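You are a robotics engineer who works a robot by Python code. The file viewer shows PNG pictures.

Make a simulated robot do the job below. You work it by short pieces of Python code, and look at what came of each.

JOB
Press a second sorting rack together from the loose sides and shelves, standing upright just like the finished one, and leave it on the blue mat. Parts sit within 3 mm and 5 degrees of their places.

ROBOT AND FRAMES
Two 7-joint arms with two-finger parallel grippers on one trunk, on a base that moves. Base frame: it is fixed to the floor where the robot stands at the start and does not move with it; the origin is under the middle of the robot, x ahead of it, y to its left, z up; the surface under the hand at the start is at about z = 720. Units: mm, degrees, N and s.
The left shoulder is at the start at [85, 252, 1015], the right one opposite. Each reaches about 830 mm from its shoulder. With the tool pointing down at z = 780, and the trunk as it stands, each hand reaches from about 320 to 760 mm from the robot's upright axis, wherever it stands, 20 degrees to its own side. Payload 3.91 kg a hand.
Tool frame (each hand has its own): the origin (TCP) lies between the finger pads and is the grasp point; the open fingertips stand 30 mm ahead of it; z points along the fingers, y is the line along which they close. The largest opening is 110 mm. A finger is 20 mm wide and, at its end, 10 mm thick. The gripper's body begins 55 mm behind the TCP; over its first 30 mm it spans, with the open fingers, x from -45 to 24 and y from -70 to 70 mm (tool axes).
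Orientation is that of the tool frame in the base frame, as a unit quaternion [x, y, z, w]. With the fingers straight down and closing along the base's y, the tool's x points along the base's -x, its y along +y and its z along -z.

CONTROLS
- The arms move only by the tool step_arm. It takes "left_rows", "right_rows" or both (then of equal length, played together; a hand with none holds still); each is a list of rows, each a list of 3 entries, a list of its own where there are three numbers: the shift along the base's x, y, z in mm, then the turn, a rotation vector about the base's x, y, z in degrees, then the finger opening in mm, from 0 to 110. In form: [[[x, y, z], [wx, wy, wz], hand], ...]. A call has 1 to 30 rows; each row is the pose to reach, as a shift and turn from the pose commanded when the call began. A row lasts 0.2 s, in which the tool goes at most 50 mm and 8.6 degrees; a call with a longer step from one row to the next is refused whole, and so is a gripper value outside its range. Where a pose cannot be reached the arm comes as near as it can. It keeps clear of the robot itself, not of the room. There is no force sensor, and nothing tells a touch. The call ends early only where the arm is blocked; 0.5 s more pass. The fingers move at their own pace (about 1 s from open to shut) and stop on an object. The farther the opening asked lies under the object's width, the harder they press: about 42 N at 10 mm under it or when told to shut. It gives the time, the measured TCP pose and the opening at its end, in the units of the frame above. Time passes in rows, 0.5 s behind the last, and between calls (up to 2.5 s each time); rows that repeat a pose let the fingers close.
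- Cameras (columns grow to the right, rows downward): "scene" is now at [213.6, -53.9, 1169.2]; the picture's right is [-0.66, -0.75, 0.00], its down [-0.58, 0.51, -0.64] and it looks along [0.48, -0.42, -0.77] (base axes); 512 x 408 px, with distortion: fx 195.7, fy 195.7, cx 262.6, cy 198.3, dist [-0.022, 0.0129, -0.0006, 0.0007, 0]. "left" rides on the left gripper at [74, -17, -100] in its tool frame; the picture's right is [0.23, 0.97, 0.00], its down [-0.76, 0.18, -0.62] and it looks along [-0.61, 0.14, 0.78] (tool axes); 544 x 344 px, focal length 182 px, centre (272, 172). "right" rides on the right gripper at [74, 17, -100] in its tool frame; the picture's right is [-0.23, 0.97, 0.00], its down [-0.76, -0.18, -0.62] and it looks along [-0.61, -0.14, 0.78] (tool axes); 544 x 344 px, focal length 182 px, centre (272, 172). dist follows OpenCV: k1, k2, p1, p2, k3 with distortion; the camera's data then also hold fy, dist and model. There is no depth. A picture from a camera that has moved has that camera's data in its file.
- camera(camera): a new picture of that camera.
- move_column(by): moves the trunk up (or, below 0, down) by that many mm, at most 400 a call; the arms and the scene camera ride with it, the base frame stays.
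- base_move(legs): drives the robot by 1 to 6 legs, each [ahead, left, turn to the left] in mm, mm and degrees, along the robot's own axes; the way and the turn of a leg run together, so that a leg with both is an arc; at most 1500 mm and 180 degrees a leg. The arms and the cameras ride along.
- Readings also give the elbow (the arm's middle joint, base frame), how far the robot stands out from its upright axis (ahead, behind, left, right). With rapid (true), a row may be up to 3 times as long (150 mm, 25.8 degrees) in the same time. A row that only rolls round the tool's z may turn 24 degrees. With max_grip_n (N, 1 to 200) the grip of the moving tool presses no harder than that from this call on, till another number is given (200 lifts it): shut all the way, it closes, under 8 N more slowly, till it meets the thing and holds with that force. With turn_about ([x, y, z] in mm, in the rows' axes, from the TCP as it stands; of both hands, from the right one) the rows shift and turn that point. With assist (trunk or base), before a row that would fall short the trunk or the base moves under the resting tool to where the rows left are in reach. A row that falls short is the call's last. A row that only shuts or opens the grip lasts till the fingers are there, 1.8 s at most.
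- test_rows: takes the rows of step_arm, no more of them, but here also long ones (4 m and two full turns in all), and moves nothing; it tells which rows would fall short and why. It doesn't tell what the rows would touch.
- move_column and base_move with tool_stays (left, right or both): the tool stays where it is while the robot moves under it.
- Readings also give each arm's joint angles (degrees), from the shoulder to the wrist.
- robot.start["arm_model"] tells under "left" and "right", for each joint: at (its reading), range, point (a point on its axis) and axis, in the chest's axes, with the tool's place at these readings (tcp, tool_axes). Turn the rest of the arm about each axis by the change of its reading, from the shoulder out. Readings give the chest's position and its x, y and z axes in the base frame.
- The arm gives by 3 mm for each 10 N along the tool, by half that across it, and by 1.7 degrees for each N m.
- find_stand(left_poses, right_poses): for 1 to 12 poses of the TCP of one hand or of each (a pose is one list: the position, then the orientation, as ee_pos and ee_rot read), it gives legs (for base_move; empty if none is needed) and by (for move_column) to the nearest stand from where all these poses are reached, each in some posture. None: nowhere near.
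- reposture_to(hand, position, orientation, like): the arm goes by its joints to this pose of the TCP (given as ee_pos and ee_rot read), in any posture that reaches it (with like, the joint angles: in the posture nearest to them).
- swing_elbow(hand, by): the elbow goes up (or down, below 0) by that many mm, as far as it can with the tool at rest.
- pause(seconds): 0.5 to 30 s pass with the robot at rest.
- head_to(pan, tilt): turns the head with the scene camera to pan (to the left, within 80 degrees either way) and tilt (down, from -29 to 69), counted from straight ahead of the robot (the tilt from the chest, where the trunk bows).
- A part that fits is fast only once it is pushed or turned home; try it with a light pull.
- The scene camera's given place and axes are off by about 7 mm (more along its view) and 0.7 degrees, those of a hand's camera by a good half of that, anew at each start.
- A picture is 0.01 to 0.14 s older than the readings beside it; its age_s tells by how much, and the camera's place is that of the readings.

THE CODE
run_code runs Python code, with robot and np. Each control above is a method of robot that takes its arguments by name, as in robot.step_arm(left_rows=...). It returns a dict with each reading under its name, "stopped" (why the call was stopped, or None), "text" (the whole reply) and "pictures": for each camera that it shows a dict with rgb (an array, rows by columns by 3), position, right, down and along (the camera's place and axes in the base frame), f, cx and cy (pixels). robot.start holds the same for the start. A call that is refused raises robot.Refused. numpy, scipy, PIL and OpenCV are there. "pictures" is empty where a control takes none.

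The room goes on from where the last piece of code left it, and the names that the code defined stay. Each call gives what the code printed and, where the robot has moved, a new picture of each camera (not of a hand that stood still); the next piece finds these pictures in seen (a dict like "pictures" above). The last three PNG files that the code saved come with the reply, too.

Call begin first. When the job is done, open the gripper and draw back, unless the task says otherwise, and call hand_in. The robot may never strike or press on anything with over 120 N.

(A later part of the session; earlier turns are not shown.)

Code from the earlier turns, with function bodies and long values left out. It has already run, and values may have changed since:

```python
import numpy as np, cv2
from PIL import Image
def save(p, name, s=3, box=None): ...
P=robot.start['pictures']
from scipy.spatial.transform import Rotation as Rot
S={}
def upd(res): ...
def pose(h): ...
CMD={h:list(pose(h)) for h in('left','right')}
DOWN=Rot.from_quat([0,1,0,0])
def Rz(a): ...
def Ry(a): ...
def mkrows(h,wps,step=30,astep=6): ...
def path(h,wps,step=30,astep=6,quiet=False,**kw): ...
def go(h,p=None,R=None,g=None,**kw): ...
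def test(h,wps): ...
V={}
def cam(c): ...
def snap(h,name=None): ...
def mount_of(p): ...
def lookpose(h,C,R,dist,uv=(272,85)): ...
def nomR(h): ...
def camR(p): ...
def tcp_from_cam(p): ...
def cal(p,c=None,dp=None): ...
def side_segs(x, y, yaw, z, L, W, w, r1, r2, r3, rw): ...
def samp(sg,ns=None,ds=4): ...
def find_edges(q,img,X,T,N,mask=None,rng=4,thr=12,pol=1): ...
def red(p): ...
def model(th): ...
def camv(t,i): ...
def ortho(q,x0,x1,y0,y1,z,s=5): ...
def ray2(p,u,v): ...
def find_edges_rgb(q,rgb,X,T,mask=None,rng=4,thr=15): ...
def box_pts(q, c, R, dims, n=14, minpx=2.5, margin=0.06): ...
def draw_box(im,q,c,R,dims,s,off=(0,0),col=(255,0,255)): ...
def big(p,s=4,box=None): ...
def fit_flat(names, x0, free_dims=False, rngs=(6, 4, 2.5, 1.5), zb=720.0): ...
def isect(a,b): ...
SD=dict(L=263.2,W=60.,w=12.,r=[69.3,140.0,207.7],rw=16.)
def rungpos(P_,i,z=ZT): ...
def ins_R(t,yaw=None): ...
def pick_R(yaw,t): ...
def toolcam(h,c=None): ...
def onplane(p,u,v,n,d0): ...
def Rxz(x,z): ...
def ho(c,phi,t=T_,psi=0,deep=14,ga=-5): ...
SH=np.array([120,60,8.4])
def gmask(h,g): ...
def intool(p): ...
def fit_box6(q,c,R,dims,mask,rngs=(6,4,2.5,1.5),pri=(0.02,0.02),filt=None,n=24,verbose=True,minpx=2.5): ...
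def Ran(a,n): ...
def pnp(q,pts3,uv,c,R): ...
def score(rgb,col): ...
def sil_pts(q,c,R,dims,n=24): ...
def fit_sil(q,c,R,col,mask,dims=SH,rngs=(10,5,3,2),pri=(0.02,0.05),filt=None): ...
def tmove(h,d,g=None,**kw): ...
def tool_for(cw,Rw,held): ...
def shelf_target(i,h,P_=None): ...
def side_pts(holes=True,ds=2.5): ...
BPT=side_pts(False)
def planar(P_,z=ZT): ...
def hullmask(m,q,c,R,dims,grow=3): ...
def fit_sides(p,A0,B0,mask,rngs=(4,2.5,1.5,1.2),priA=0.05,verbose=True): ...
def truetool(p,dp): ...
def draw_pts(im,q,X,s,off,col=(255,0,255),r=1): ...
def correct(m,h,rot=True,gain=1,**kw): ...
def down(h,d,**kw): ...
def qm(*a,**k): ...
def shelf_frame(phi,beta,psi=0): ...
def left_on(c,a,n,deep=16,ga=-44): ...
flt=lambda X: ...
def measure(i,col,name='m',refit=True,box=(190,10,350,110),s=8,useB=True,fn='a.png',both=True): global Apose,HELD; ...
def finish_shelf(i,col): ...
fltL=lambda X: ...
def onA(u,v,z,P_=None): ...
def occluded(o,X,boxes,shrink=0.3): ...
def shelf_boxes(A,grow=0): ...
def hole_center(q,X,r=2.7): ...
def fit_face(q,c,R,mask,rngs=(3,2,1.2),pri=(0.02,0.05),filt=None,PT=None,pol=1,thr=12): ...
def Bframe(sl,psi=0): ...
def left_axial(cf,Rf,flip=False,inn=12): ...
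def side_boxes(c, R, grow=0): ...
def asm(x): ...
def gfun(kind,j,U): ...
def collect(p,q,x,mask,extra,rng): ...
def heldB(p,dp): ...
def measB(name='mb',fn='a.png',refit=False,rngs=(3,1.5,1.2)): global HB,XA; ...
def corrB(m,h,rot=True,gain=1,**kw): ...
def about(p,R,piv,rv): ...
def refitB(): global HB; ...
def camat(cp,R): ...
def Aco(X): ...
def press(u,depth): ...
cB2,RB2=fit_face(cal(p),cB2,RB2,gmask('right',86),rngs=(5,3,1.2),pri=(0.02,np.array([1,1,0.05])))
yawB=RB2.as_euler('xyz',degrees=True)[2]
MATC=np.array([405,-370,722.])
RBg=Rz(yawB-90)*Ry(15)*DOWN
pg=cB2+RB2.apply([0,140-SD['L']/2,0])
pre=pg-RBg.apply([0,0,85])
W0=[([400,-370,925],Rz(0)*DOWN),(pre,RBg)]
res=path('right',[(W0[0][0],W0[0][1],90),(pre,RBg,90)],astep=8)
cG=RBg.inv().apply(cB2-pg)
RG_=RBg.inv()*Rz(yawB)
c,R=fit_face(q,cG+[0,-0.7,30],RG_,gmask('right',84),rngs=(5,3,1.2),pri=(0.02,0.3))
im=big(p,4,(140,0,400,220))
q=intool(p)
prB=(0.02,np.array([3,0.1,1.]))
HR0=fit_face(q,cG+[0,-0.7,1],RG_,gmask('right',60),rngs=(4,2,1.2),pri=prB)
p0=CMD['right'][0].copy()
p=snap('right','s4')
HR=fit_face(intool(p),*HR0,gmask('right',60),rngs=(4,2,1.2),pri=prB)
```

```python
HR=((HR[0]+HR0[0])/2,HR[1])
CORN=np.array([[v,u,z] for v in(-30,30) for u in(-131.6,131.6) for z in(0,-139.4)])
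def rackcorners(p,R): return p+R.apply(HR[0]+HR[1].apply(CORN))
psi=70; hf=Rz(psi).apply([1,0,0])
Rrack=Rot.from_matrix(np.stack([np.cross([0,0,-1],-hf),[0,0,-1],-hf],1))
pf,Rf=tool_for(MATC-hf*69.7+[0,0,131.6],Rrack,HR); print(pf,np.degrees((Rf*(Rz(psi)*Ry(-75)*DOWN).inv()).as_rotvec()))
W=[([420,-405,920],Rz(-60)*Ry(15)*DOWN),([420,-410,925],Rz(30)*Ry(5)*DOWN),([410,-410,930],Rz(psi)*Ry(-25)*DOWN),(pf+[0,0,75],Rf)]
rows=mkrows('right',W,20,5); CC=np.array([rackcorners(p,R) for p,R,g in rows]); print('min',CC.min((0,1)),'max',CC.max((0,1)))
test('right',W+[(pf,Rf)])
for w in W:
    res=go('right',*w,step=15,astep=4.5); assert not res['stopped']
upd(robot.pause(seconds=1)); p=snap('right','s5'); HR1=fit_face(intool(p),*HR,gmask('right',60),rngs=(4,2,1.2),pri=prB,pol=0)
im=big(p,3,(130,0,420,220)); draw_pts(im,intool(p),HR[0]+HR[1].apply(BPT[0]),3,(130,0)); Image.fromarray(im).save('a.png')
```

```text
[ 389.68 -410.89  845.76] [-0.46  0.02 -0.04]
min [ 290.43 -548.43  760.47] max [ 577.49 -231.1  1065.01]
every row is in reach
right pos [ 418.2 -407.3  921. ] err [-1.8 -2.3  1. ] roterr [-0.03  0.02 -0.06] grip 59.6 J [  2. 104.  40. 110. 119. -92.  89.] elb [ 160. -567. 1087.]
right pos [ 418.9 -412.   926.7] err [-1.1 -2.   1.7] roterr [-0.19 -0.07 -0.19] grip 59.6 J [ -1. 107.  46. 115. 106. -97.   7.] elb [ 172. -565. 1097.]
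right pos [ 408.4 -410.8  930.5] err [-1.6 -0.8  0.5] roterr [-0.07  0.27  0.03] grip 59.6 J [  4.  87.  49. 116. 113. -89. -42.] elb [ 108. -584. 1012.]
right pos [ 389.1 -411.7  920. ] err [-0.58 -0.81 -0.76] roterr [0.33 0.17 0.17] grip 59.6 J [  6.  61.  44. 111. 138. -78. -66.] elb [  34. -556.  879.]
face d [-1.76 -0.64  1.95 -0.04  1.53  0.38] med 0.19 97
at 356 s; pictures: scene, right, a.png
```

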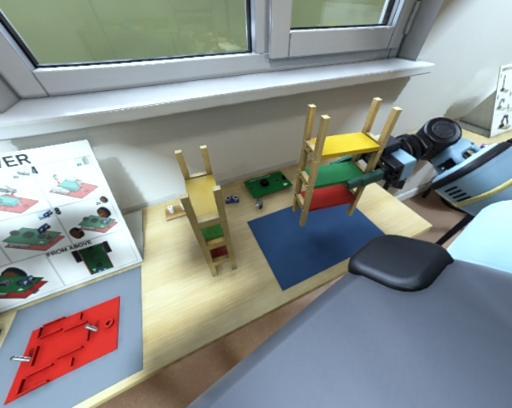

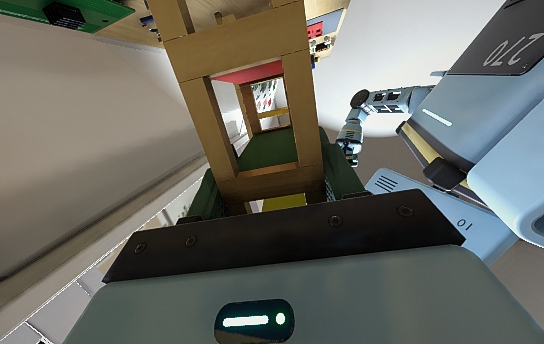

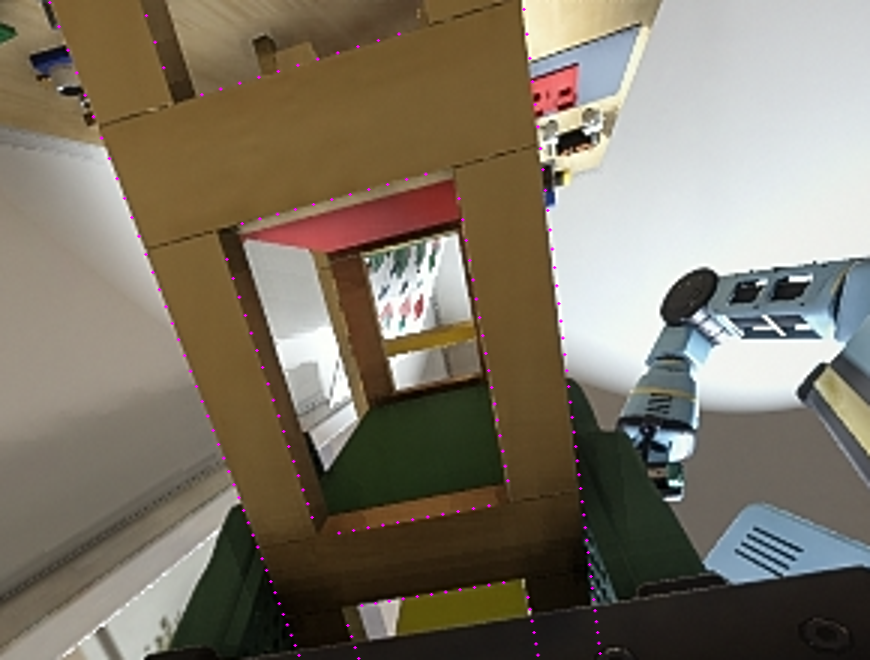

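```python
go('right',pf+[0,0,30],Rf,step=10); go('right',pf+[0,0,8],Rf,step=5)
for dz in(4,1.5,-0.5,-2):
    go('right',pf+[0,0,dz],Rf,step=2,quiet=True); p=snap('right'); t_,Rt_=tcp_from_cam(p)
    print(dz,'err',pose('right')[0]-CMD['right'][0],t_-CMD['right'][0],'feet',np.sort(rackcorners(t_,Rt_)[:,2])[:4],S['right_elbow'])
```

```text
right pos [ 388.8 -410.6  875.5] err [-0.88  0.29 -0.26] roterr [0.26 0.15 0.34] grip 59.6 J [  6.  58.  39. 109. 136. -77. -72.] elb [  26. -542.  870.]
right pos [ 389.2 -410.5  854.4] err [-0.48  0.39  0.64] roterr [0.37 0.11 0.22] grip 59.6 J [  6.  57.  36. 108. 135. -77. -74.] elb [  24. -538.  862.]
4 err [0.32 0.69 0.44] [-0.51  1.06  0.85] feet [726.61 726.89 727.13 727.41] [26.2, -539.7, 857.5]
1.5 err [-1.18  0.79 -0.46] [-1.56  0.29  0.52] feet [723.84 724.04 724.3  724.5 ] [24.5, -536.4, 854.3]
-0.5 err [-0.78 -0.51  0.54] [-1.87 -0.44  0.56] feet [721.82 721.94 722.78 722.9 ] [21.4, -537.1, 853.4]
-2 err [-0.88 -0.21  1.94] [-1.95 -0.21  2.  ] feet [721.82 721.83 722.79 722.8 ] [21.4, -537.1, 853.4]
at 361 s; pictures: scene, right
```

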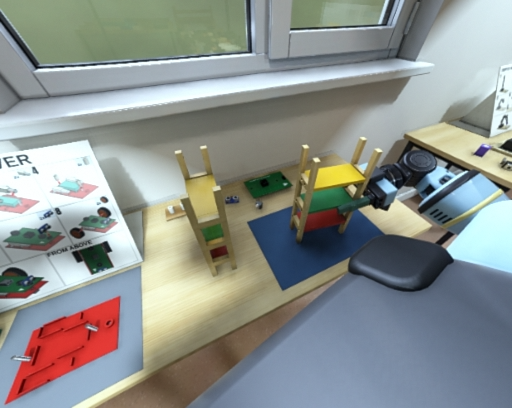

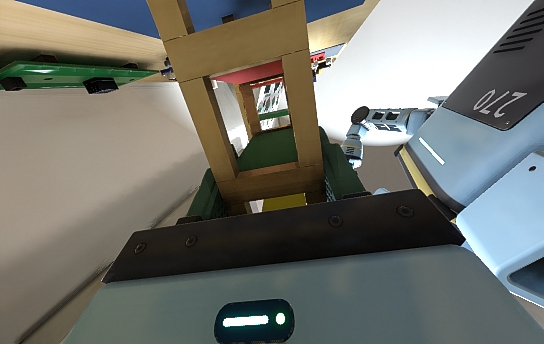

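```python
go('right',pf+[0,0,-1],Rf,quiet=True)
go('right',None,None,64,quiet=True); go('right',None,None,72,quiet=True); go('right',None,None,92); upd(robot.pause(seconds=1))
tmove('right',[0,0,-40],92,step=8); tmove('right',[0,0,-60],92,step=12); upd(robot.pause(seconds=1))
p=snap('right','f1'); save(p,'a.png',3,(130,0,420,220)); sc=cam('scene'); save(sc,'b.png',5,(160,120,420,300))
```

```text
right pos [ 388.4 -411.5  846.6] err [-1.28 -0.61  1.84] roterr [0.19 0.09 0.28] grip 91.4 J [  6.  56.  35. 107. 134. -78. -76.] elb [  24. -537.  857.]
right pos [ 375.4 -447.5  855.7] err [-1.04 -0.4   0.3 ] roterr [0.18 0.06 0.06] grip 91.4 J [  4.  56.  41. 103. 136. -84. -77.] elb [  19. -539.  861.]
right pos [ 357.1 -502.8  871.2] err [ 0.52 -1.38 -0.18] roterr [0.06 0.28 0.21] grip 91.4 J [  2.  58.  48.  94. 139. -93. -79.] elb [  20. -547.  874.]
at 369 s; pictures: scene, right, a.png, b.png
```

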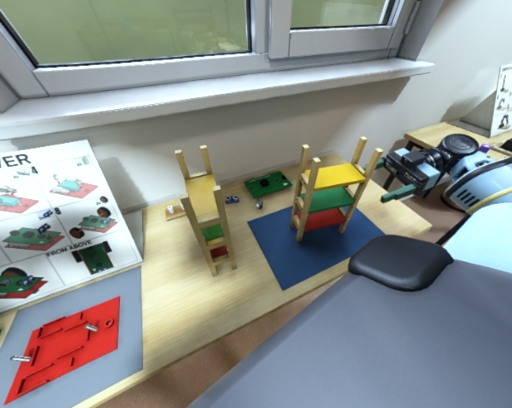

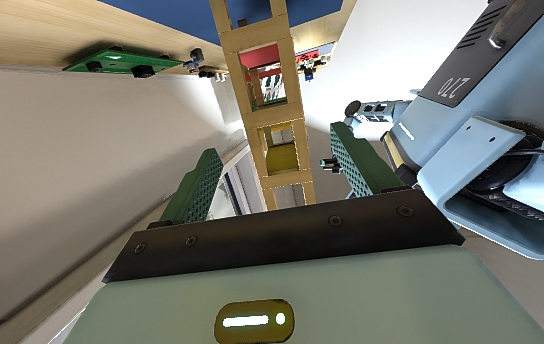

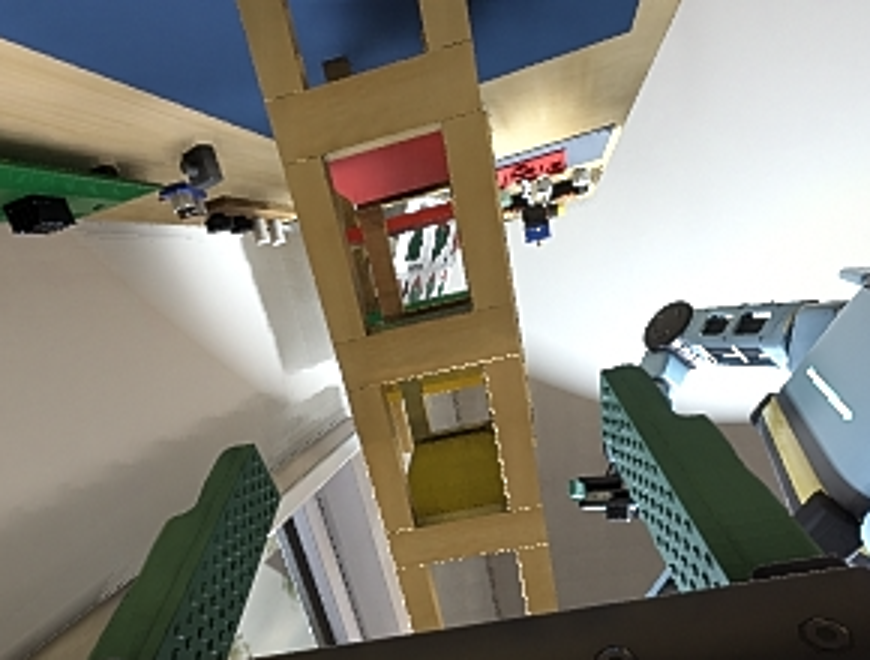

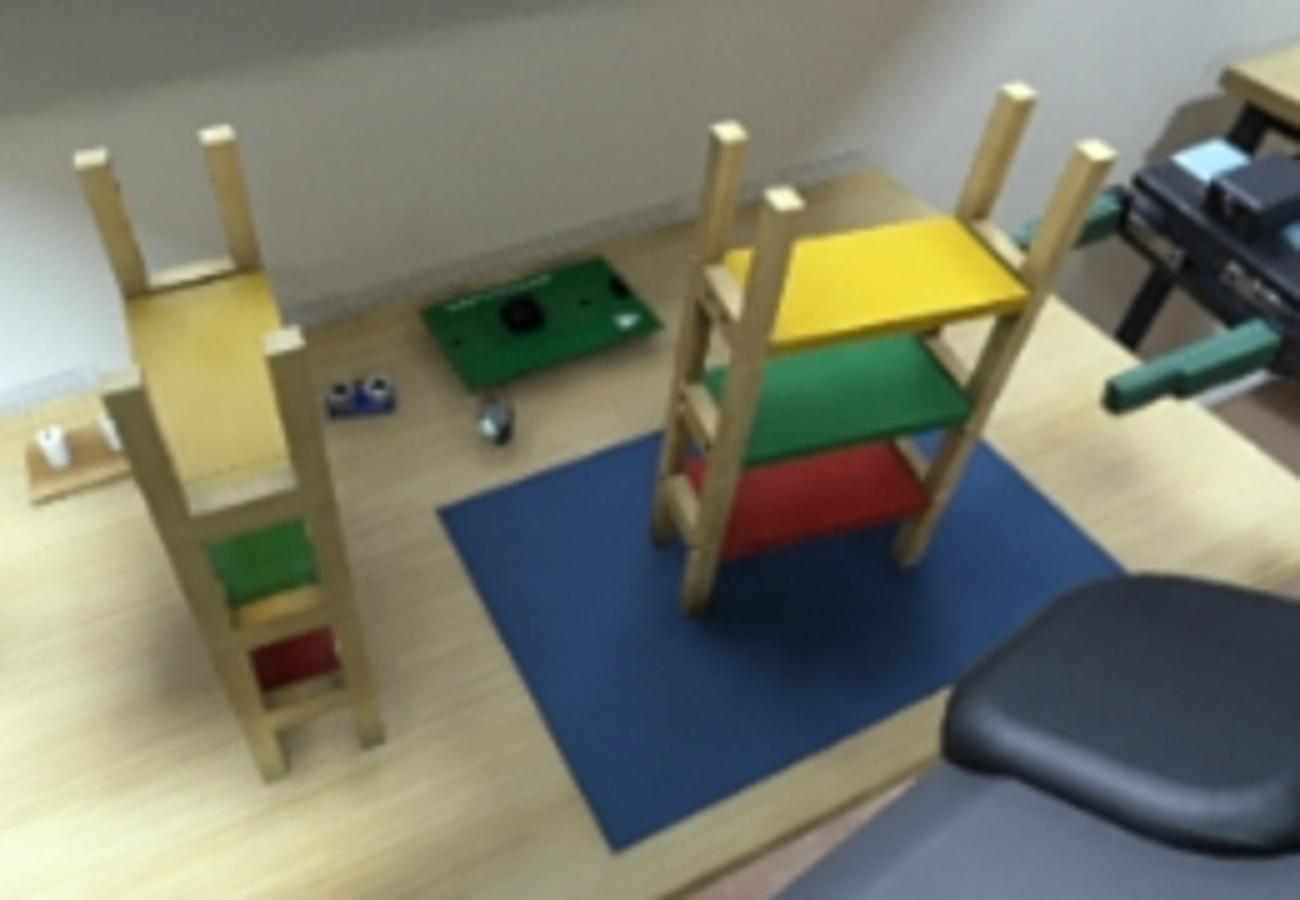

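```python
Rt70=Rz(psi)*DOWN; cY=MATC+[-1,0,0]; 
W1=[([370,-530,930],Rz(psi)*Ry(-55)*DOWN),([400,-540,1010],Rz(psi)*Ry(-25)*DOWN),([405,-480,1035],Rz(psi)*Ry(-12)*DOWN),(np.r_[cY[:2],1030],Rt70),(np.r_[cY[:2],985],Rt70)]
test('right',W1+[(np.r_[cY[:2],934],Rt70),(np.r_[cY[:2],946],Rz(30)*DOWN),(np.r_[cY[:2],946],Rz(-12)*DOWN),(np.r_[cY[:2],1030],Rz(-12)*DOWN),([400,-540,1030],Rz(-12)*DOWN)])
rk=rackcorners(pf,Rf); print(rk[rk[:,2]>900])
rows=mkrows('right',W1,15,4); dmin=[]
HANDP=np.array([[x_,y_,z_] for x_,zs in((0,(30,0,-30)),(-45,(-55,-100)),(24,(-55,-85))) for z_ in zs for y_ in(-65,0,65)]+[[x_,y_,z_] for x_ in(55,100) for y_ in(-10,45) for z_ in(-75,-125)])
top=rk[rk[:,2]>900]
for p,R,g in rows:
    H=p+R.apply(HANDP); dmin.append(min(np.linalg.norm(np.c_[H[:,:2]-t[:2],np.maximum(0,H[:,2]-t[2])],axis=1).min() for t in top))
print(np.round(dmin))
```

```text
every row is in reach
[[ 409.35 -445.76  985.2 ]
 [ 457.03 -314.76  985.2 ]
 [ 352.97 -425.24  985.2 ]
 [ 400.65 -294.24  985.2 ]]
[53. 56. 60. 64. 69. 69. 70. 72. 73. 75. 77. 79. 81. 70. 60. 50. 41. 34. 25. 19. 21. 30. 41. 52. 65. 77. 75. 75. 67.]
at 369 s; pictures: scene
```

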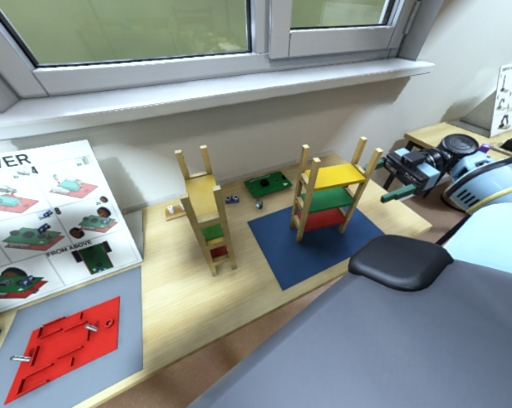

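```python
for w in W1[:4]:
    res=go('right',*w,g=86,step=20,astep=6); assert not res['stopped']
upd(robot.pause(seconds=0.5))
go('right',*W1[4],g=86,step=12); upd(robot.pause(seconds=0.5))
p=snap('right','u1'); q=intool(p)
cYw=np.r_[cY[:2],722+263.2-69.3]; RYw=Rz(psi); cYt=np.array([0,-0.7,19.]); RYt=Rt70.inv()*RYw
fY=lambda X:(np.abs(X[:,0])<56)
c,R=fit_sil(q,np.array([0,0,985-cYw[2]]),RYt,'yellow',gmask('right',86),rngs=(8,5,3,2),pri=(0.05,np.array([2,2,0.1]))); print(c,np.degrees((R*RYt.inv()).as_rotvec()))
im=big(p,4,(160,0,380,220)); draw_box(im,q,c,R,SH,4,(160,0)); Image.fromarray(im).save('a.png')
```

```text
right pos [ 369.7 -532.1  931.7] err [-0.3 -2.1  1.7] roterr [-0.31  0.09  0.19] grip 85.4 J [  0.  70.  58.  92. 129. -99. -69.] elb [  49. -574.  935.]
right pos [ 399.2 -541.9 1013.3] err [-0.8 -1.9  3.3] roterr [-0.08  0.24  0.19] grip 85.4 J [   2.   89.   64.   90.  115. -110.  -60.] elb [ 111. -585. 1029.]
right pos [ 403.3 -481.3 1034.5] err [-1.7 -1.3 -0.5] roterr [ 0.11 -0.11 -0.16] grip 85.4 J [   3.   97.   63.  101.  113. -111.  -46.] elb [ 128. -580. 1064.]
right pos [ 403.7 -371.9 1031.9] err [-0.3 -1.9  1.9] roterr [-0.03 -0.16 -0.11] grip 85.4 J [  -2.  110.   65.  115.  116. -106.  -25.] elb [ 179. -557. 1122.]
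right pos [ 401.9 -369.7  986.6] err [-2.1  0.3  1.6] roterr [ 0.07 -0.09 -0.11] grip 85.4 J [  -4.  107.   62.  120.  112. -102.  -25.] elb [ 171. -562. 1102.]
sil d [-0.73 -0.32 -2.24  0.1   1.57  0.07] med 0.15 88
[-0.73 -0.32 66.86] [0.1  1.57 0.07]
at 376 s; pictures: scene, right, a.png
```

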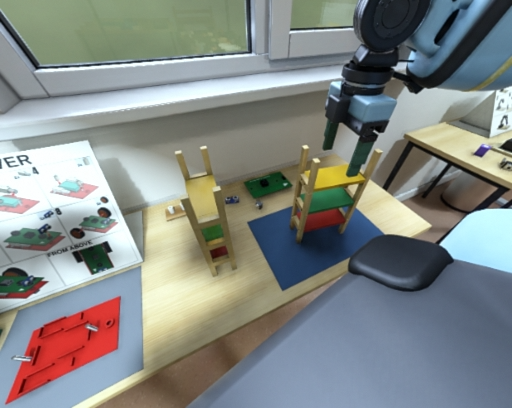

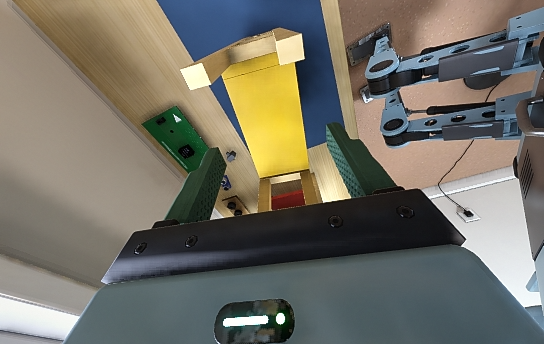

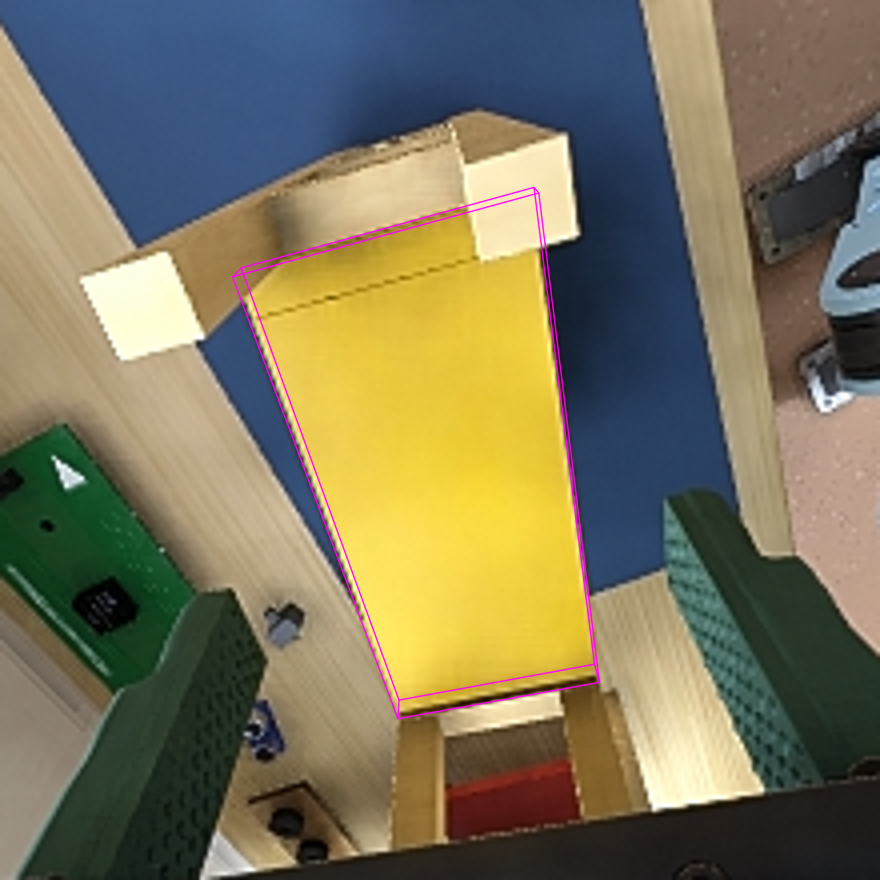

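```python
tmove('right',[-0.7,0.3,0],80,quiet=True); pc=CMD['right'][0].copy()
go('right',np.r_[pc[:2],948],None,78,step=10); go('right',np.r_[pc[:2],936],None,78,step=5); upd(robot.pause(seconds=0.5))
p=snap('right','u2'); c,R=fit_sil(intool(p),np.array([0,-0.7,21.]),RYt,'yellow',gmask('right',78),rngs=(6,3,2),pri=(0.05,np.array([2,2,0.1]))); print(c)
if abs(c[1]+0.7)>1: tmove('right',[0,0.6*(c[1]+0.7),0],78)
go('right',None,None,45); assert 55<S['right_gripper_width']<62
pc=CMD['right'][0].copy(); zgrip=pose('right')[0][2]
go('right',pc+[0,0,13],None,step=3)
go('right',pc+[0,0,13],Rz(-12)*DOWN,astep=4)
for dz in(6,2.5,0.5,-1.5):
    go('right',pc+[0,0,dz],None,step=2,quiet=True); print(dz,pose('right')[0][2]-zgrip,pose('right')[0]-CMD['right'][0])
```

```text
right pos [ 403.3 -370.4  949.3] err [-0.66 -1.16  1.3 ] roterr [-0.03 -0.16 -0.2 ] grip 77.8 J [ -6. 105.  58. 122. 108. -97. -25.] elb [ 170. -565. 1089.]
right pos [ 402.6 -369.6  936.6] err [-1.36 -0.36  0.6 ] roterr [ 0.07 -0.09 -0.11] grip 77.8 J [ -7. 104.  58. 124. 107. -96. -24.] elb [ 170. -566. 1089.]
sil d [-1.1   0.18 -0.52  0.01 -0.16  0.05] med 0.3 54
[-1.1  -0.52 20.48]
right pos [ 402.7 -369.7  936.9] err [-1.26 -0.46  0.9 ] roterr [ 0.13 -0.19 -0.11] grip 58.6 J [ -7. 104.  58. 124. 107. -96. -24.] elb [ 170. -566. 1089.]
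right pos [ 404.1 -371.7  949.2] err [ 0.14 -2.46  0.2 ] roterr [ 0.13 -0.19 -0.11] grip 58.6 J [-11. 104.  63. 123. 107. -98. -24.] elb [ 170. -566. 1088.]
right pos [ 402.2 -369.8  950.3] err [-1.76 -0.56  1.3 ] roterr [ 0.13  0.1  -0.17] grip 58.6 J [ -7. 105.  58. 123. 108. -96.  58.] elb [ 171. -566. 1097.]
6 5.800000000000068 [-1.06 -0.46  0.7 ]
2.5 1.3000000000000682 [-0.86 -1.46 -0.3 ]
0.5 0.8000000000000682 [-0.76 -1.36  1.2 ]
-1.5 1.0 [-2.66 -0.76  3.4 ]
at 389 s; pictures: scene, right
```

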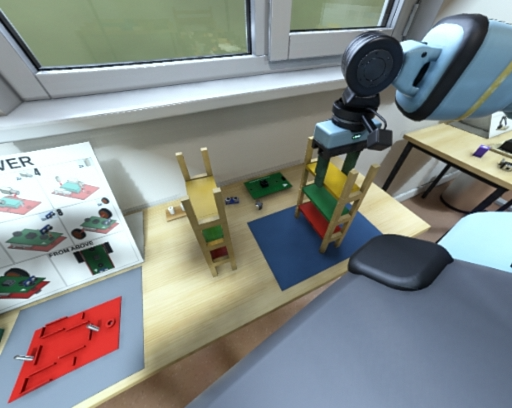

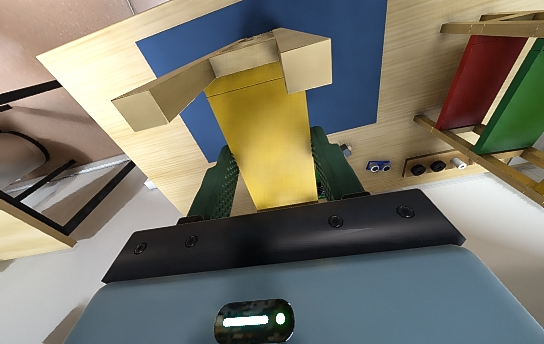

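```python
go('right',pc+[0,0,-0.3],None,quiet=True)
go('right',None,None,64,quiet=True); go('right',None,None,72,quiet=True); go('right',None,None,90); upd(robot.pause(seconds=1))
go('right',np.r_[pc[:2],1030],None,step=12)
Rs=Rz(78)*Ry(-52)*DOWN; wd=Rz(78).apply([1,0,0])
pv=camat(np.r_[cY[:2],905]-wd*225,Rs); print(pv)
W2=[([385,-520,1030],Rz(0)*DOWN),([385,-540,1000],Rz(70)*Ry(-20)*DOWN),(pv+[0,-20,20],Rs),(pv,Rs)]
test('right',W2)
for w in W2:
    res=go('right',*w,g=110,step=20); assert not res['stopped']
upd(robot.pause(seconds=1)); p=snap('right','v1'); Image.fromarray(big(p,4,(150,0,400,220))[::-1,::-1]).save('a.png')
go('right',camat(np.r_[cY[:2],810]-wd*225,Rs),Rs,step=20); upd(robot.pause(seconds=1)); p=snap('right','v2'); Image.fromarray(big(p,4,(150,0,400,220))[::-1,::-1]).save('b.png')
```

```text
right pos [ 402.4 -370.   936.9] err [-1.56 -0.76  1.2 ] roterr [ 0.09 -0.24  0.07] grip 89.9 J [ -7. 104.  57. 124. 106. -95.  58.] elb [ 169. -570. 1088.]
right pos [ 403.1 -369.8 1032.5] err [-0.86 -0.56  2.5 ] roterr [ 0.09 -0.24  0.07] grip 89.9 J [  -0.  110.   63.  115.  117. -105.   56.] elb [ 174. -554. 1127.]
[ 399.7  -471.98  901.75]
every row is in reach
right pos [ 383.  -520.9 1029.9] err [-2.  -0.9 -0.1] roterr [0.34 0.   0.  ] grip 109.8 J [  29.   98.   34.  102.  105. -116.   18.] elb [ 112. -580. 1077.]
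right pos [ 384.3 -540.3 1001. ] err [-0.7 -0.3  1. ] roterr [-0.16 -0.05 -0.19] grip 109.8 J [  34.   84.   35.   96.  107. -115.  -56.] elb [ 108. -587. 1002.]
right pos [ 398.1 -493.3  919.7] err [-1.6  -1.32 -2.05] roterr [ 0.04  0.02 -0.09] grip 109.8 J [  24.   70.   36.   94.  124. -102.  -68.] elb [  88. -571.  922.]
right pos [ 396.7 -472.   900.8] err [-3.   -0.02 -0.95] roterr [-0.18  0.04 -0.28] grip 109.8 J [ 22.  67.  35.  99. 122. -99. -67.] elb [  84. -566.  906.]
right pos [ 398.5 -471.9  806.4] err [-1.2   0.08 -0.35] roterr [-0.06  0.14 -0.12] grip 109.8 J [ 20.  61.  28.  96. 114. -95. -77.] elb [  71. -550.  872.]
at 405 s; pictures: scene, right, a.png, b.png
```

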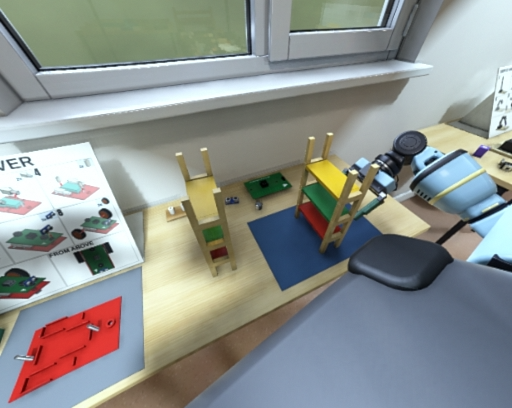

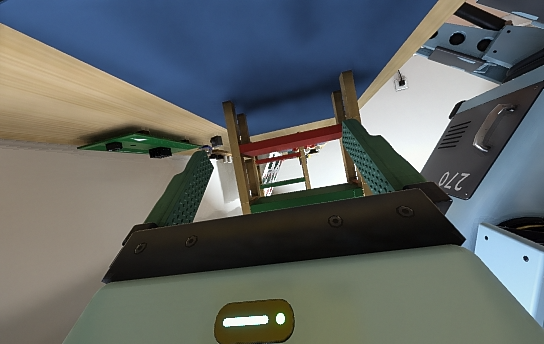

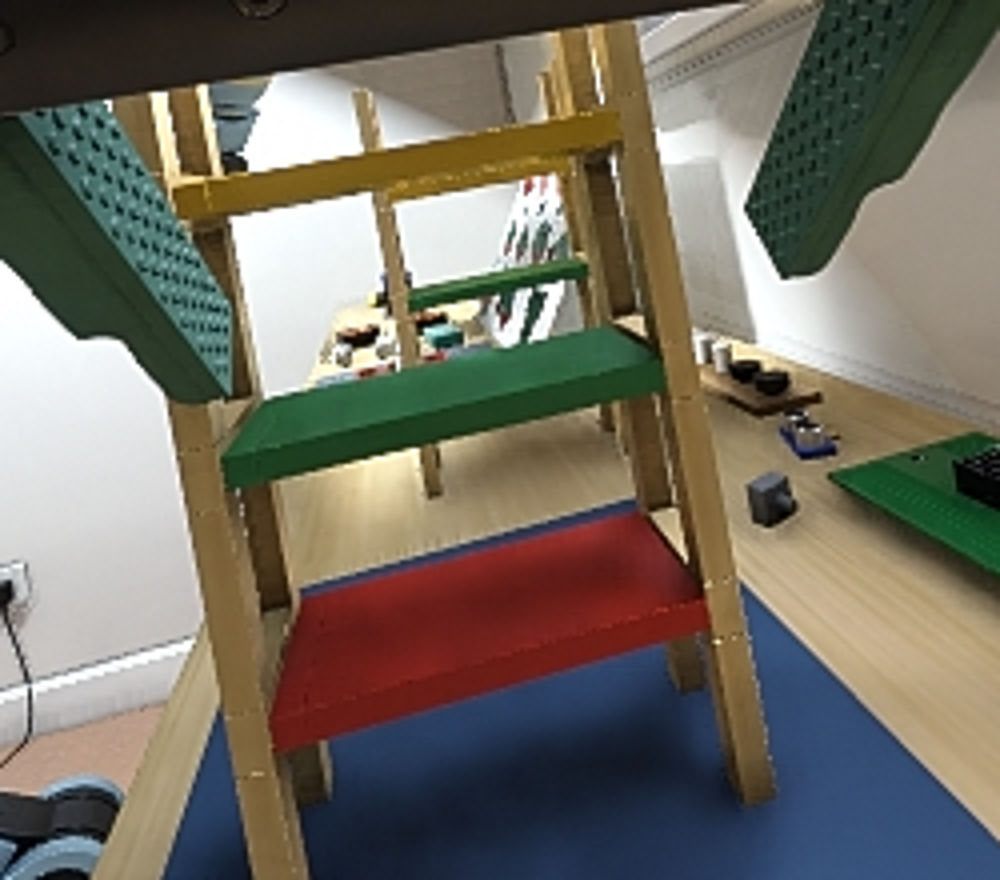

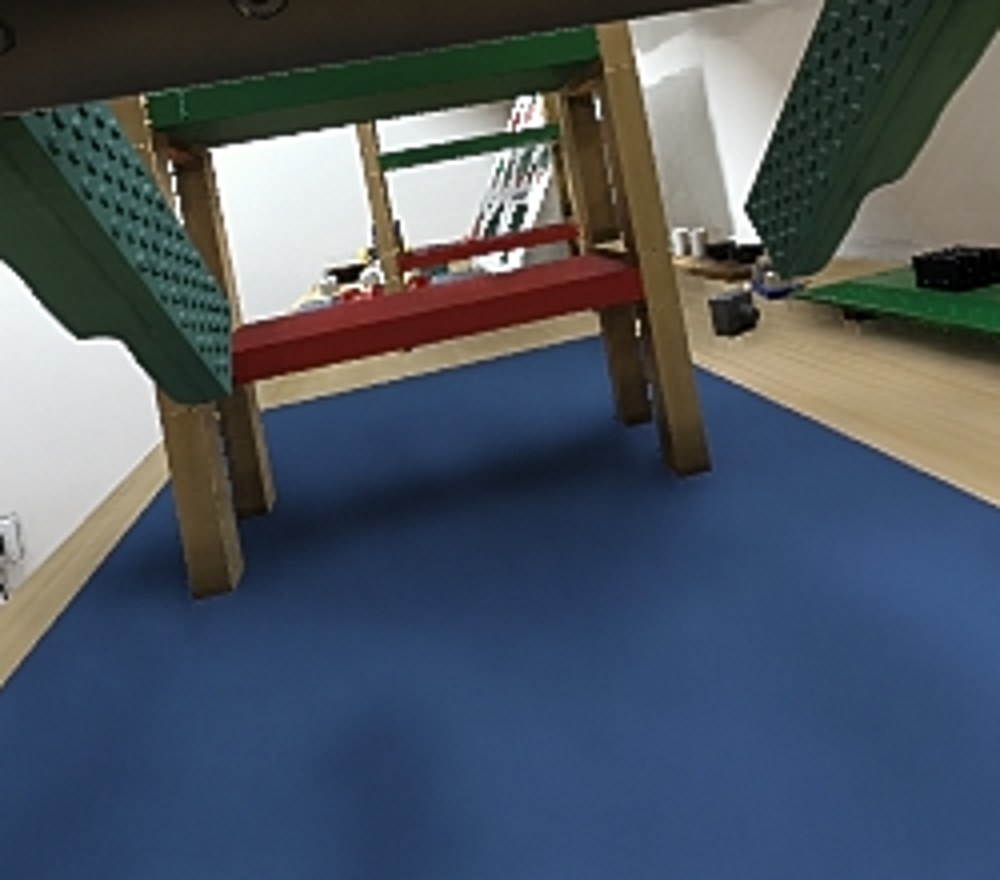

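```python
p0=CMD['right'][0].copy()
path('right',[(p0-wd*50+[0,0,40],Rs),([385,-590,950],Rz(70)*Ry(-20)*DOWN)],step=20)
go('left',None,None,110,quiet=True)
upd(robot.head_to(pan=-41.1,tilt=50.3)); upd(robot.pause(seconds=3)); sc=cam('scene')
Image.fromarray(np.vstack([big(P['scene'],3,(0,90,420,330)),big(sc,3,(0,90,420,330))])).save('a.png')
q=cal(V['v1']); d0=(np.r_[cY[:2],0]-wd*30)@wd
for nm,uv in dict(yellowR=(620,128),greenR=(664,375),redR=(708,614),greenL=(223,472),redL=(272,735),yellowL=(178,202),footR=(760,802)).items():
    X=onplane(q,400-uv[0]/4,220-uv[1]/4,wd,d0); print(nm,round((X-np.r_[cY[:2],0])@Rz(-12).apply([1,0,0]),1),round(X[2]-722,1))
```

```text
right pos [ 382.5 -591.6  948.3] err [-2.5 -1.6 -1.7] roterr [-0.05  0.14  0.01] grip 109.8 J [  18.   81.   46.   89.  101. -113.  -69.] elb [  94. -582.  986.]
yellowR 57.9 192.7
greenR 57.6 123.4
redR 57.7 56.2
greenL -60.7 123.9
redL -60.5 56.0
yellowL -59.6 193.4
footR 62.7 1.8
at 412 s; pictures: scene, right, left, a.png
```

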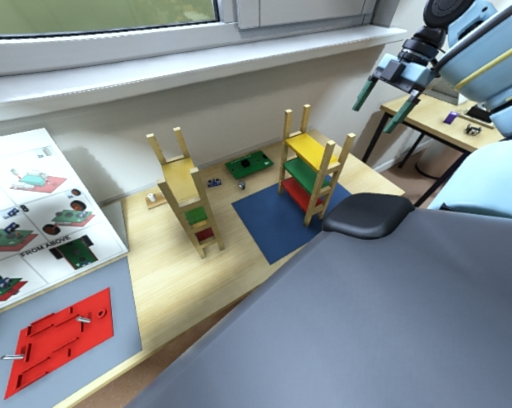

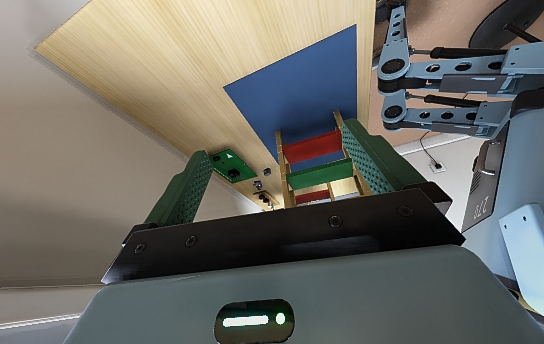

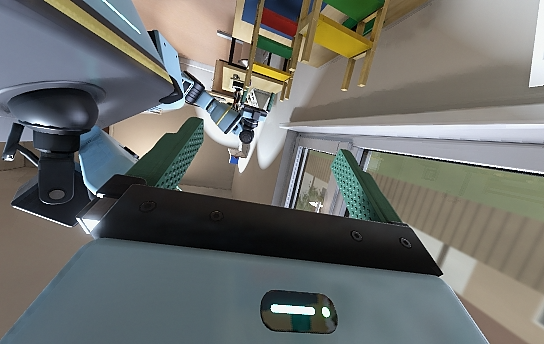

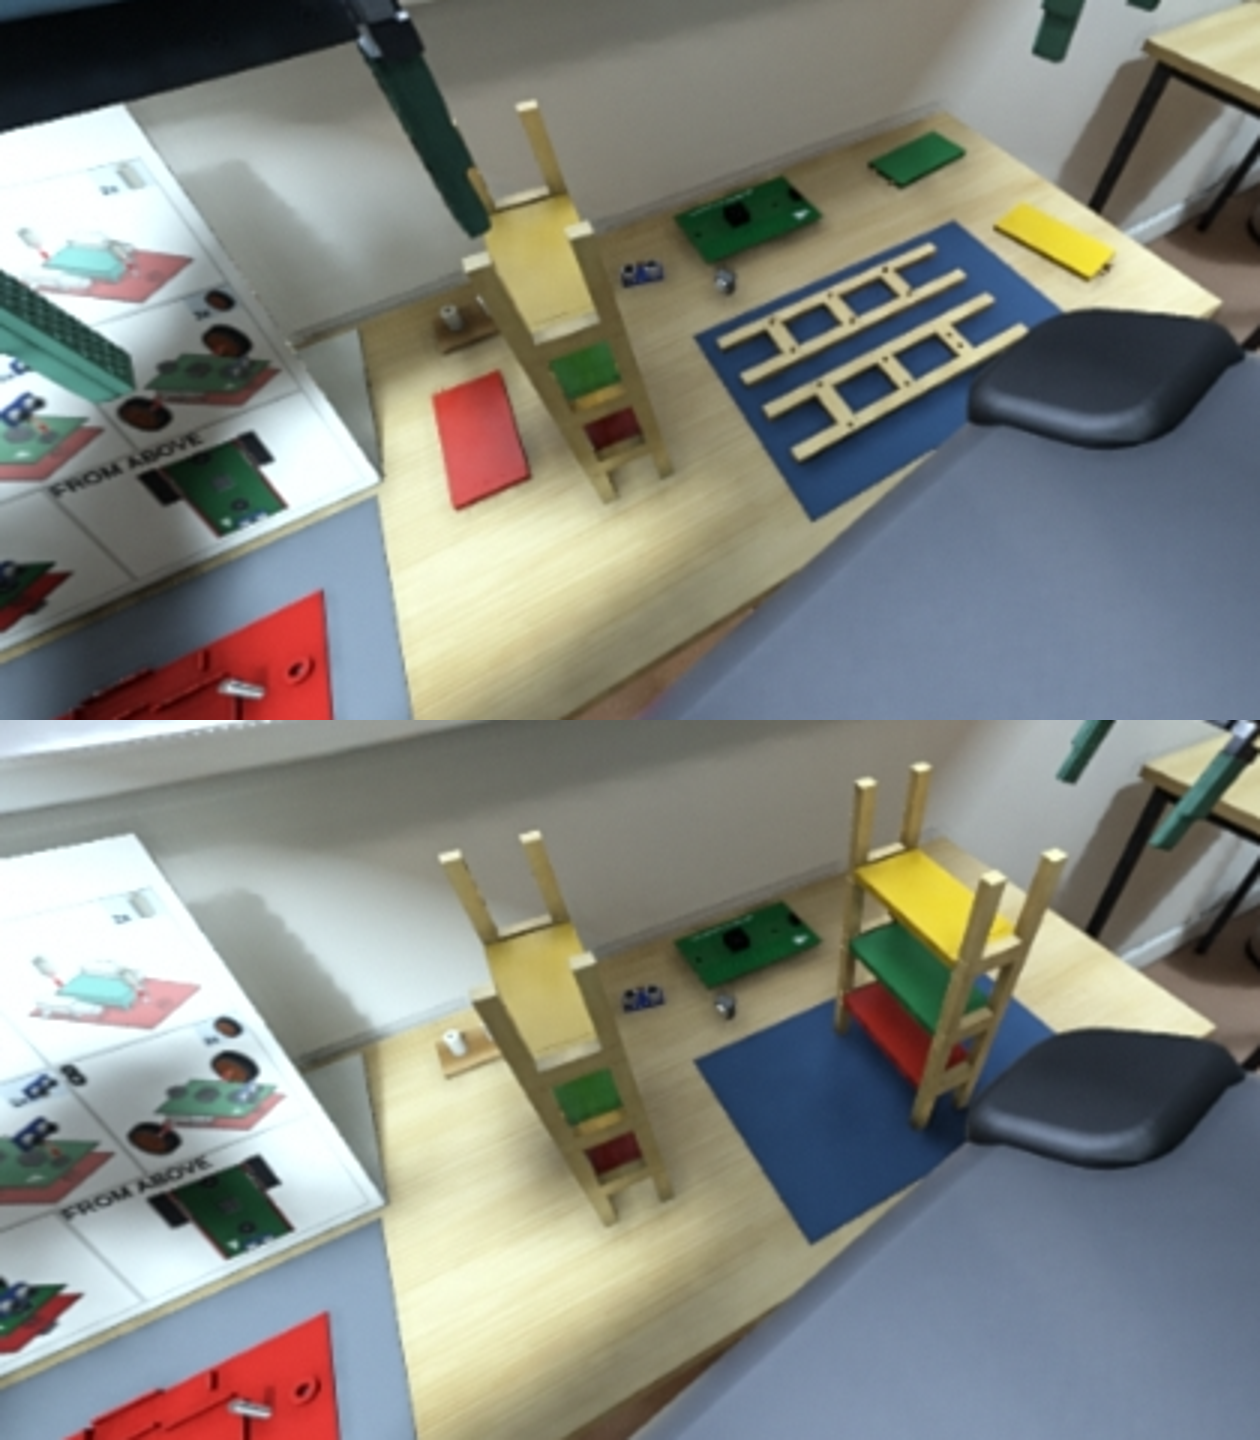

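Request:
hand_in()

```text
Handed in.
```

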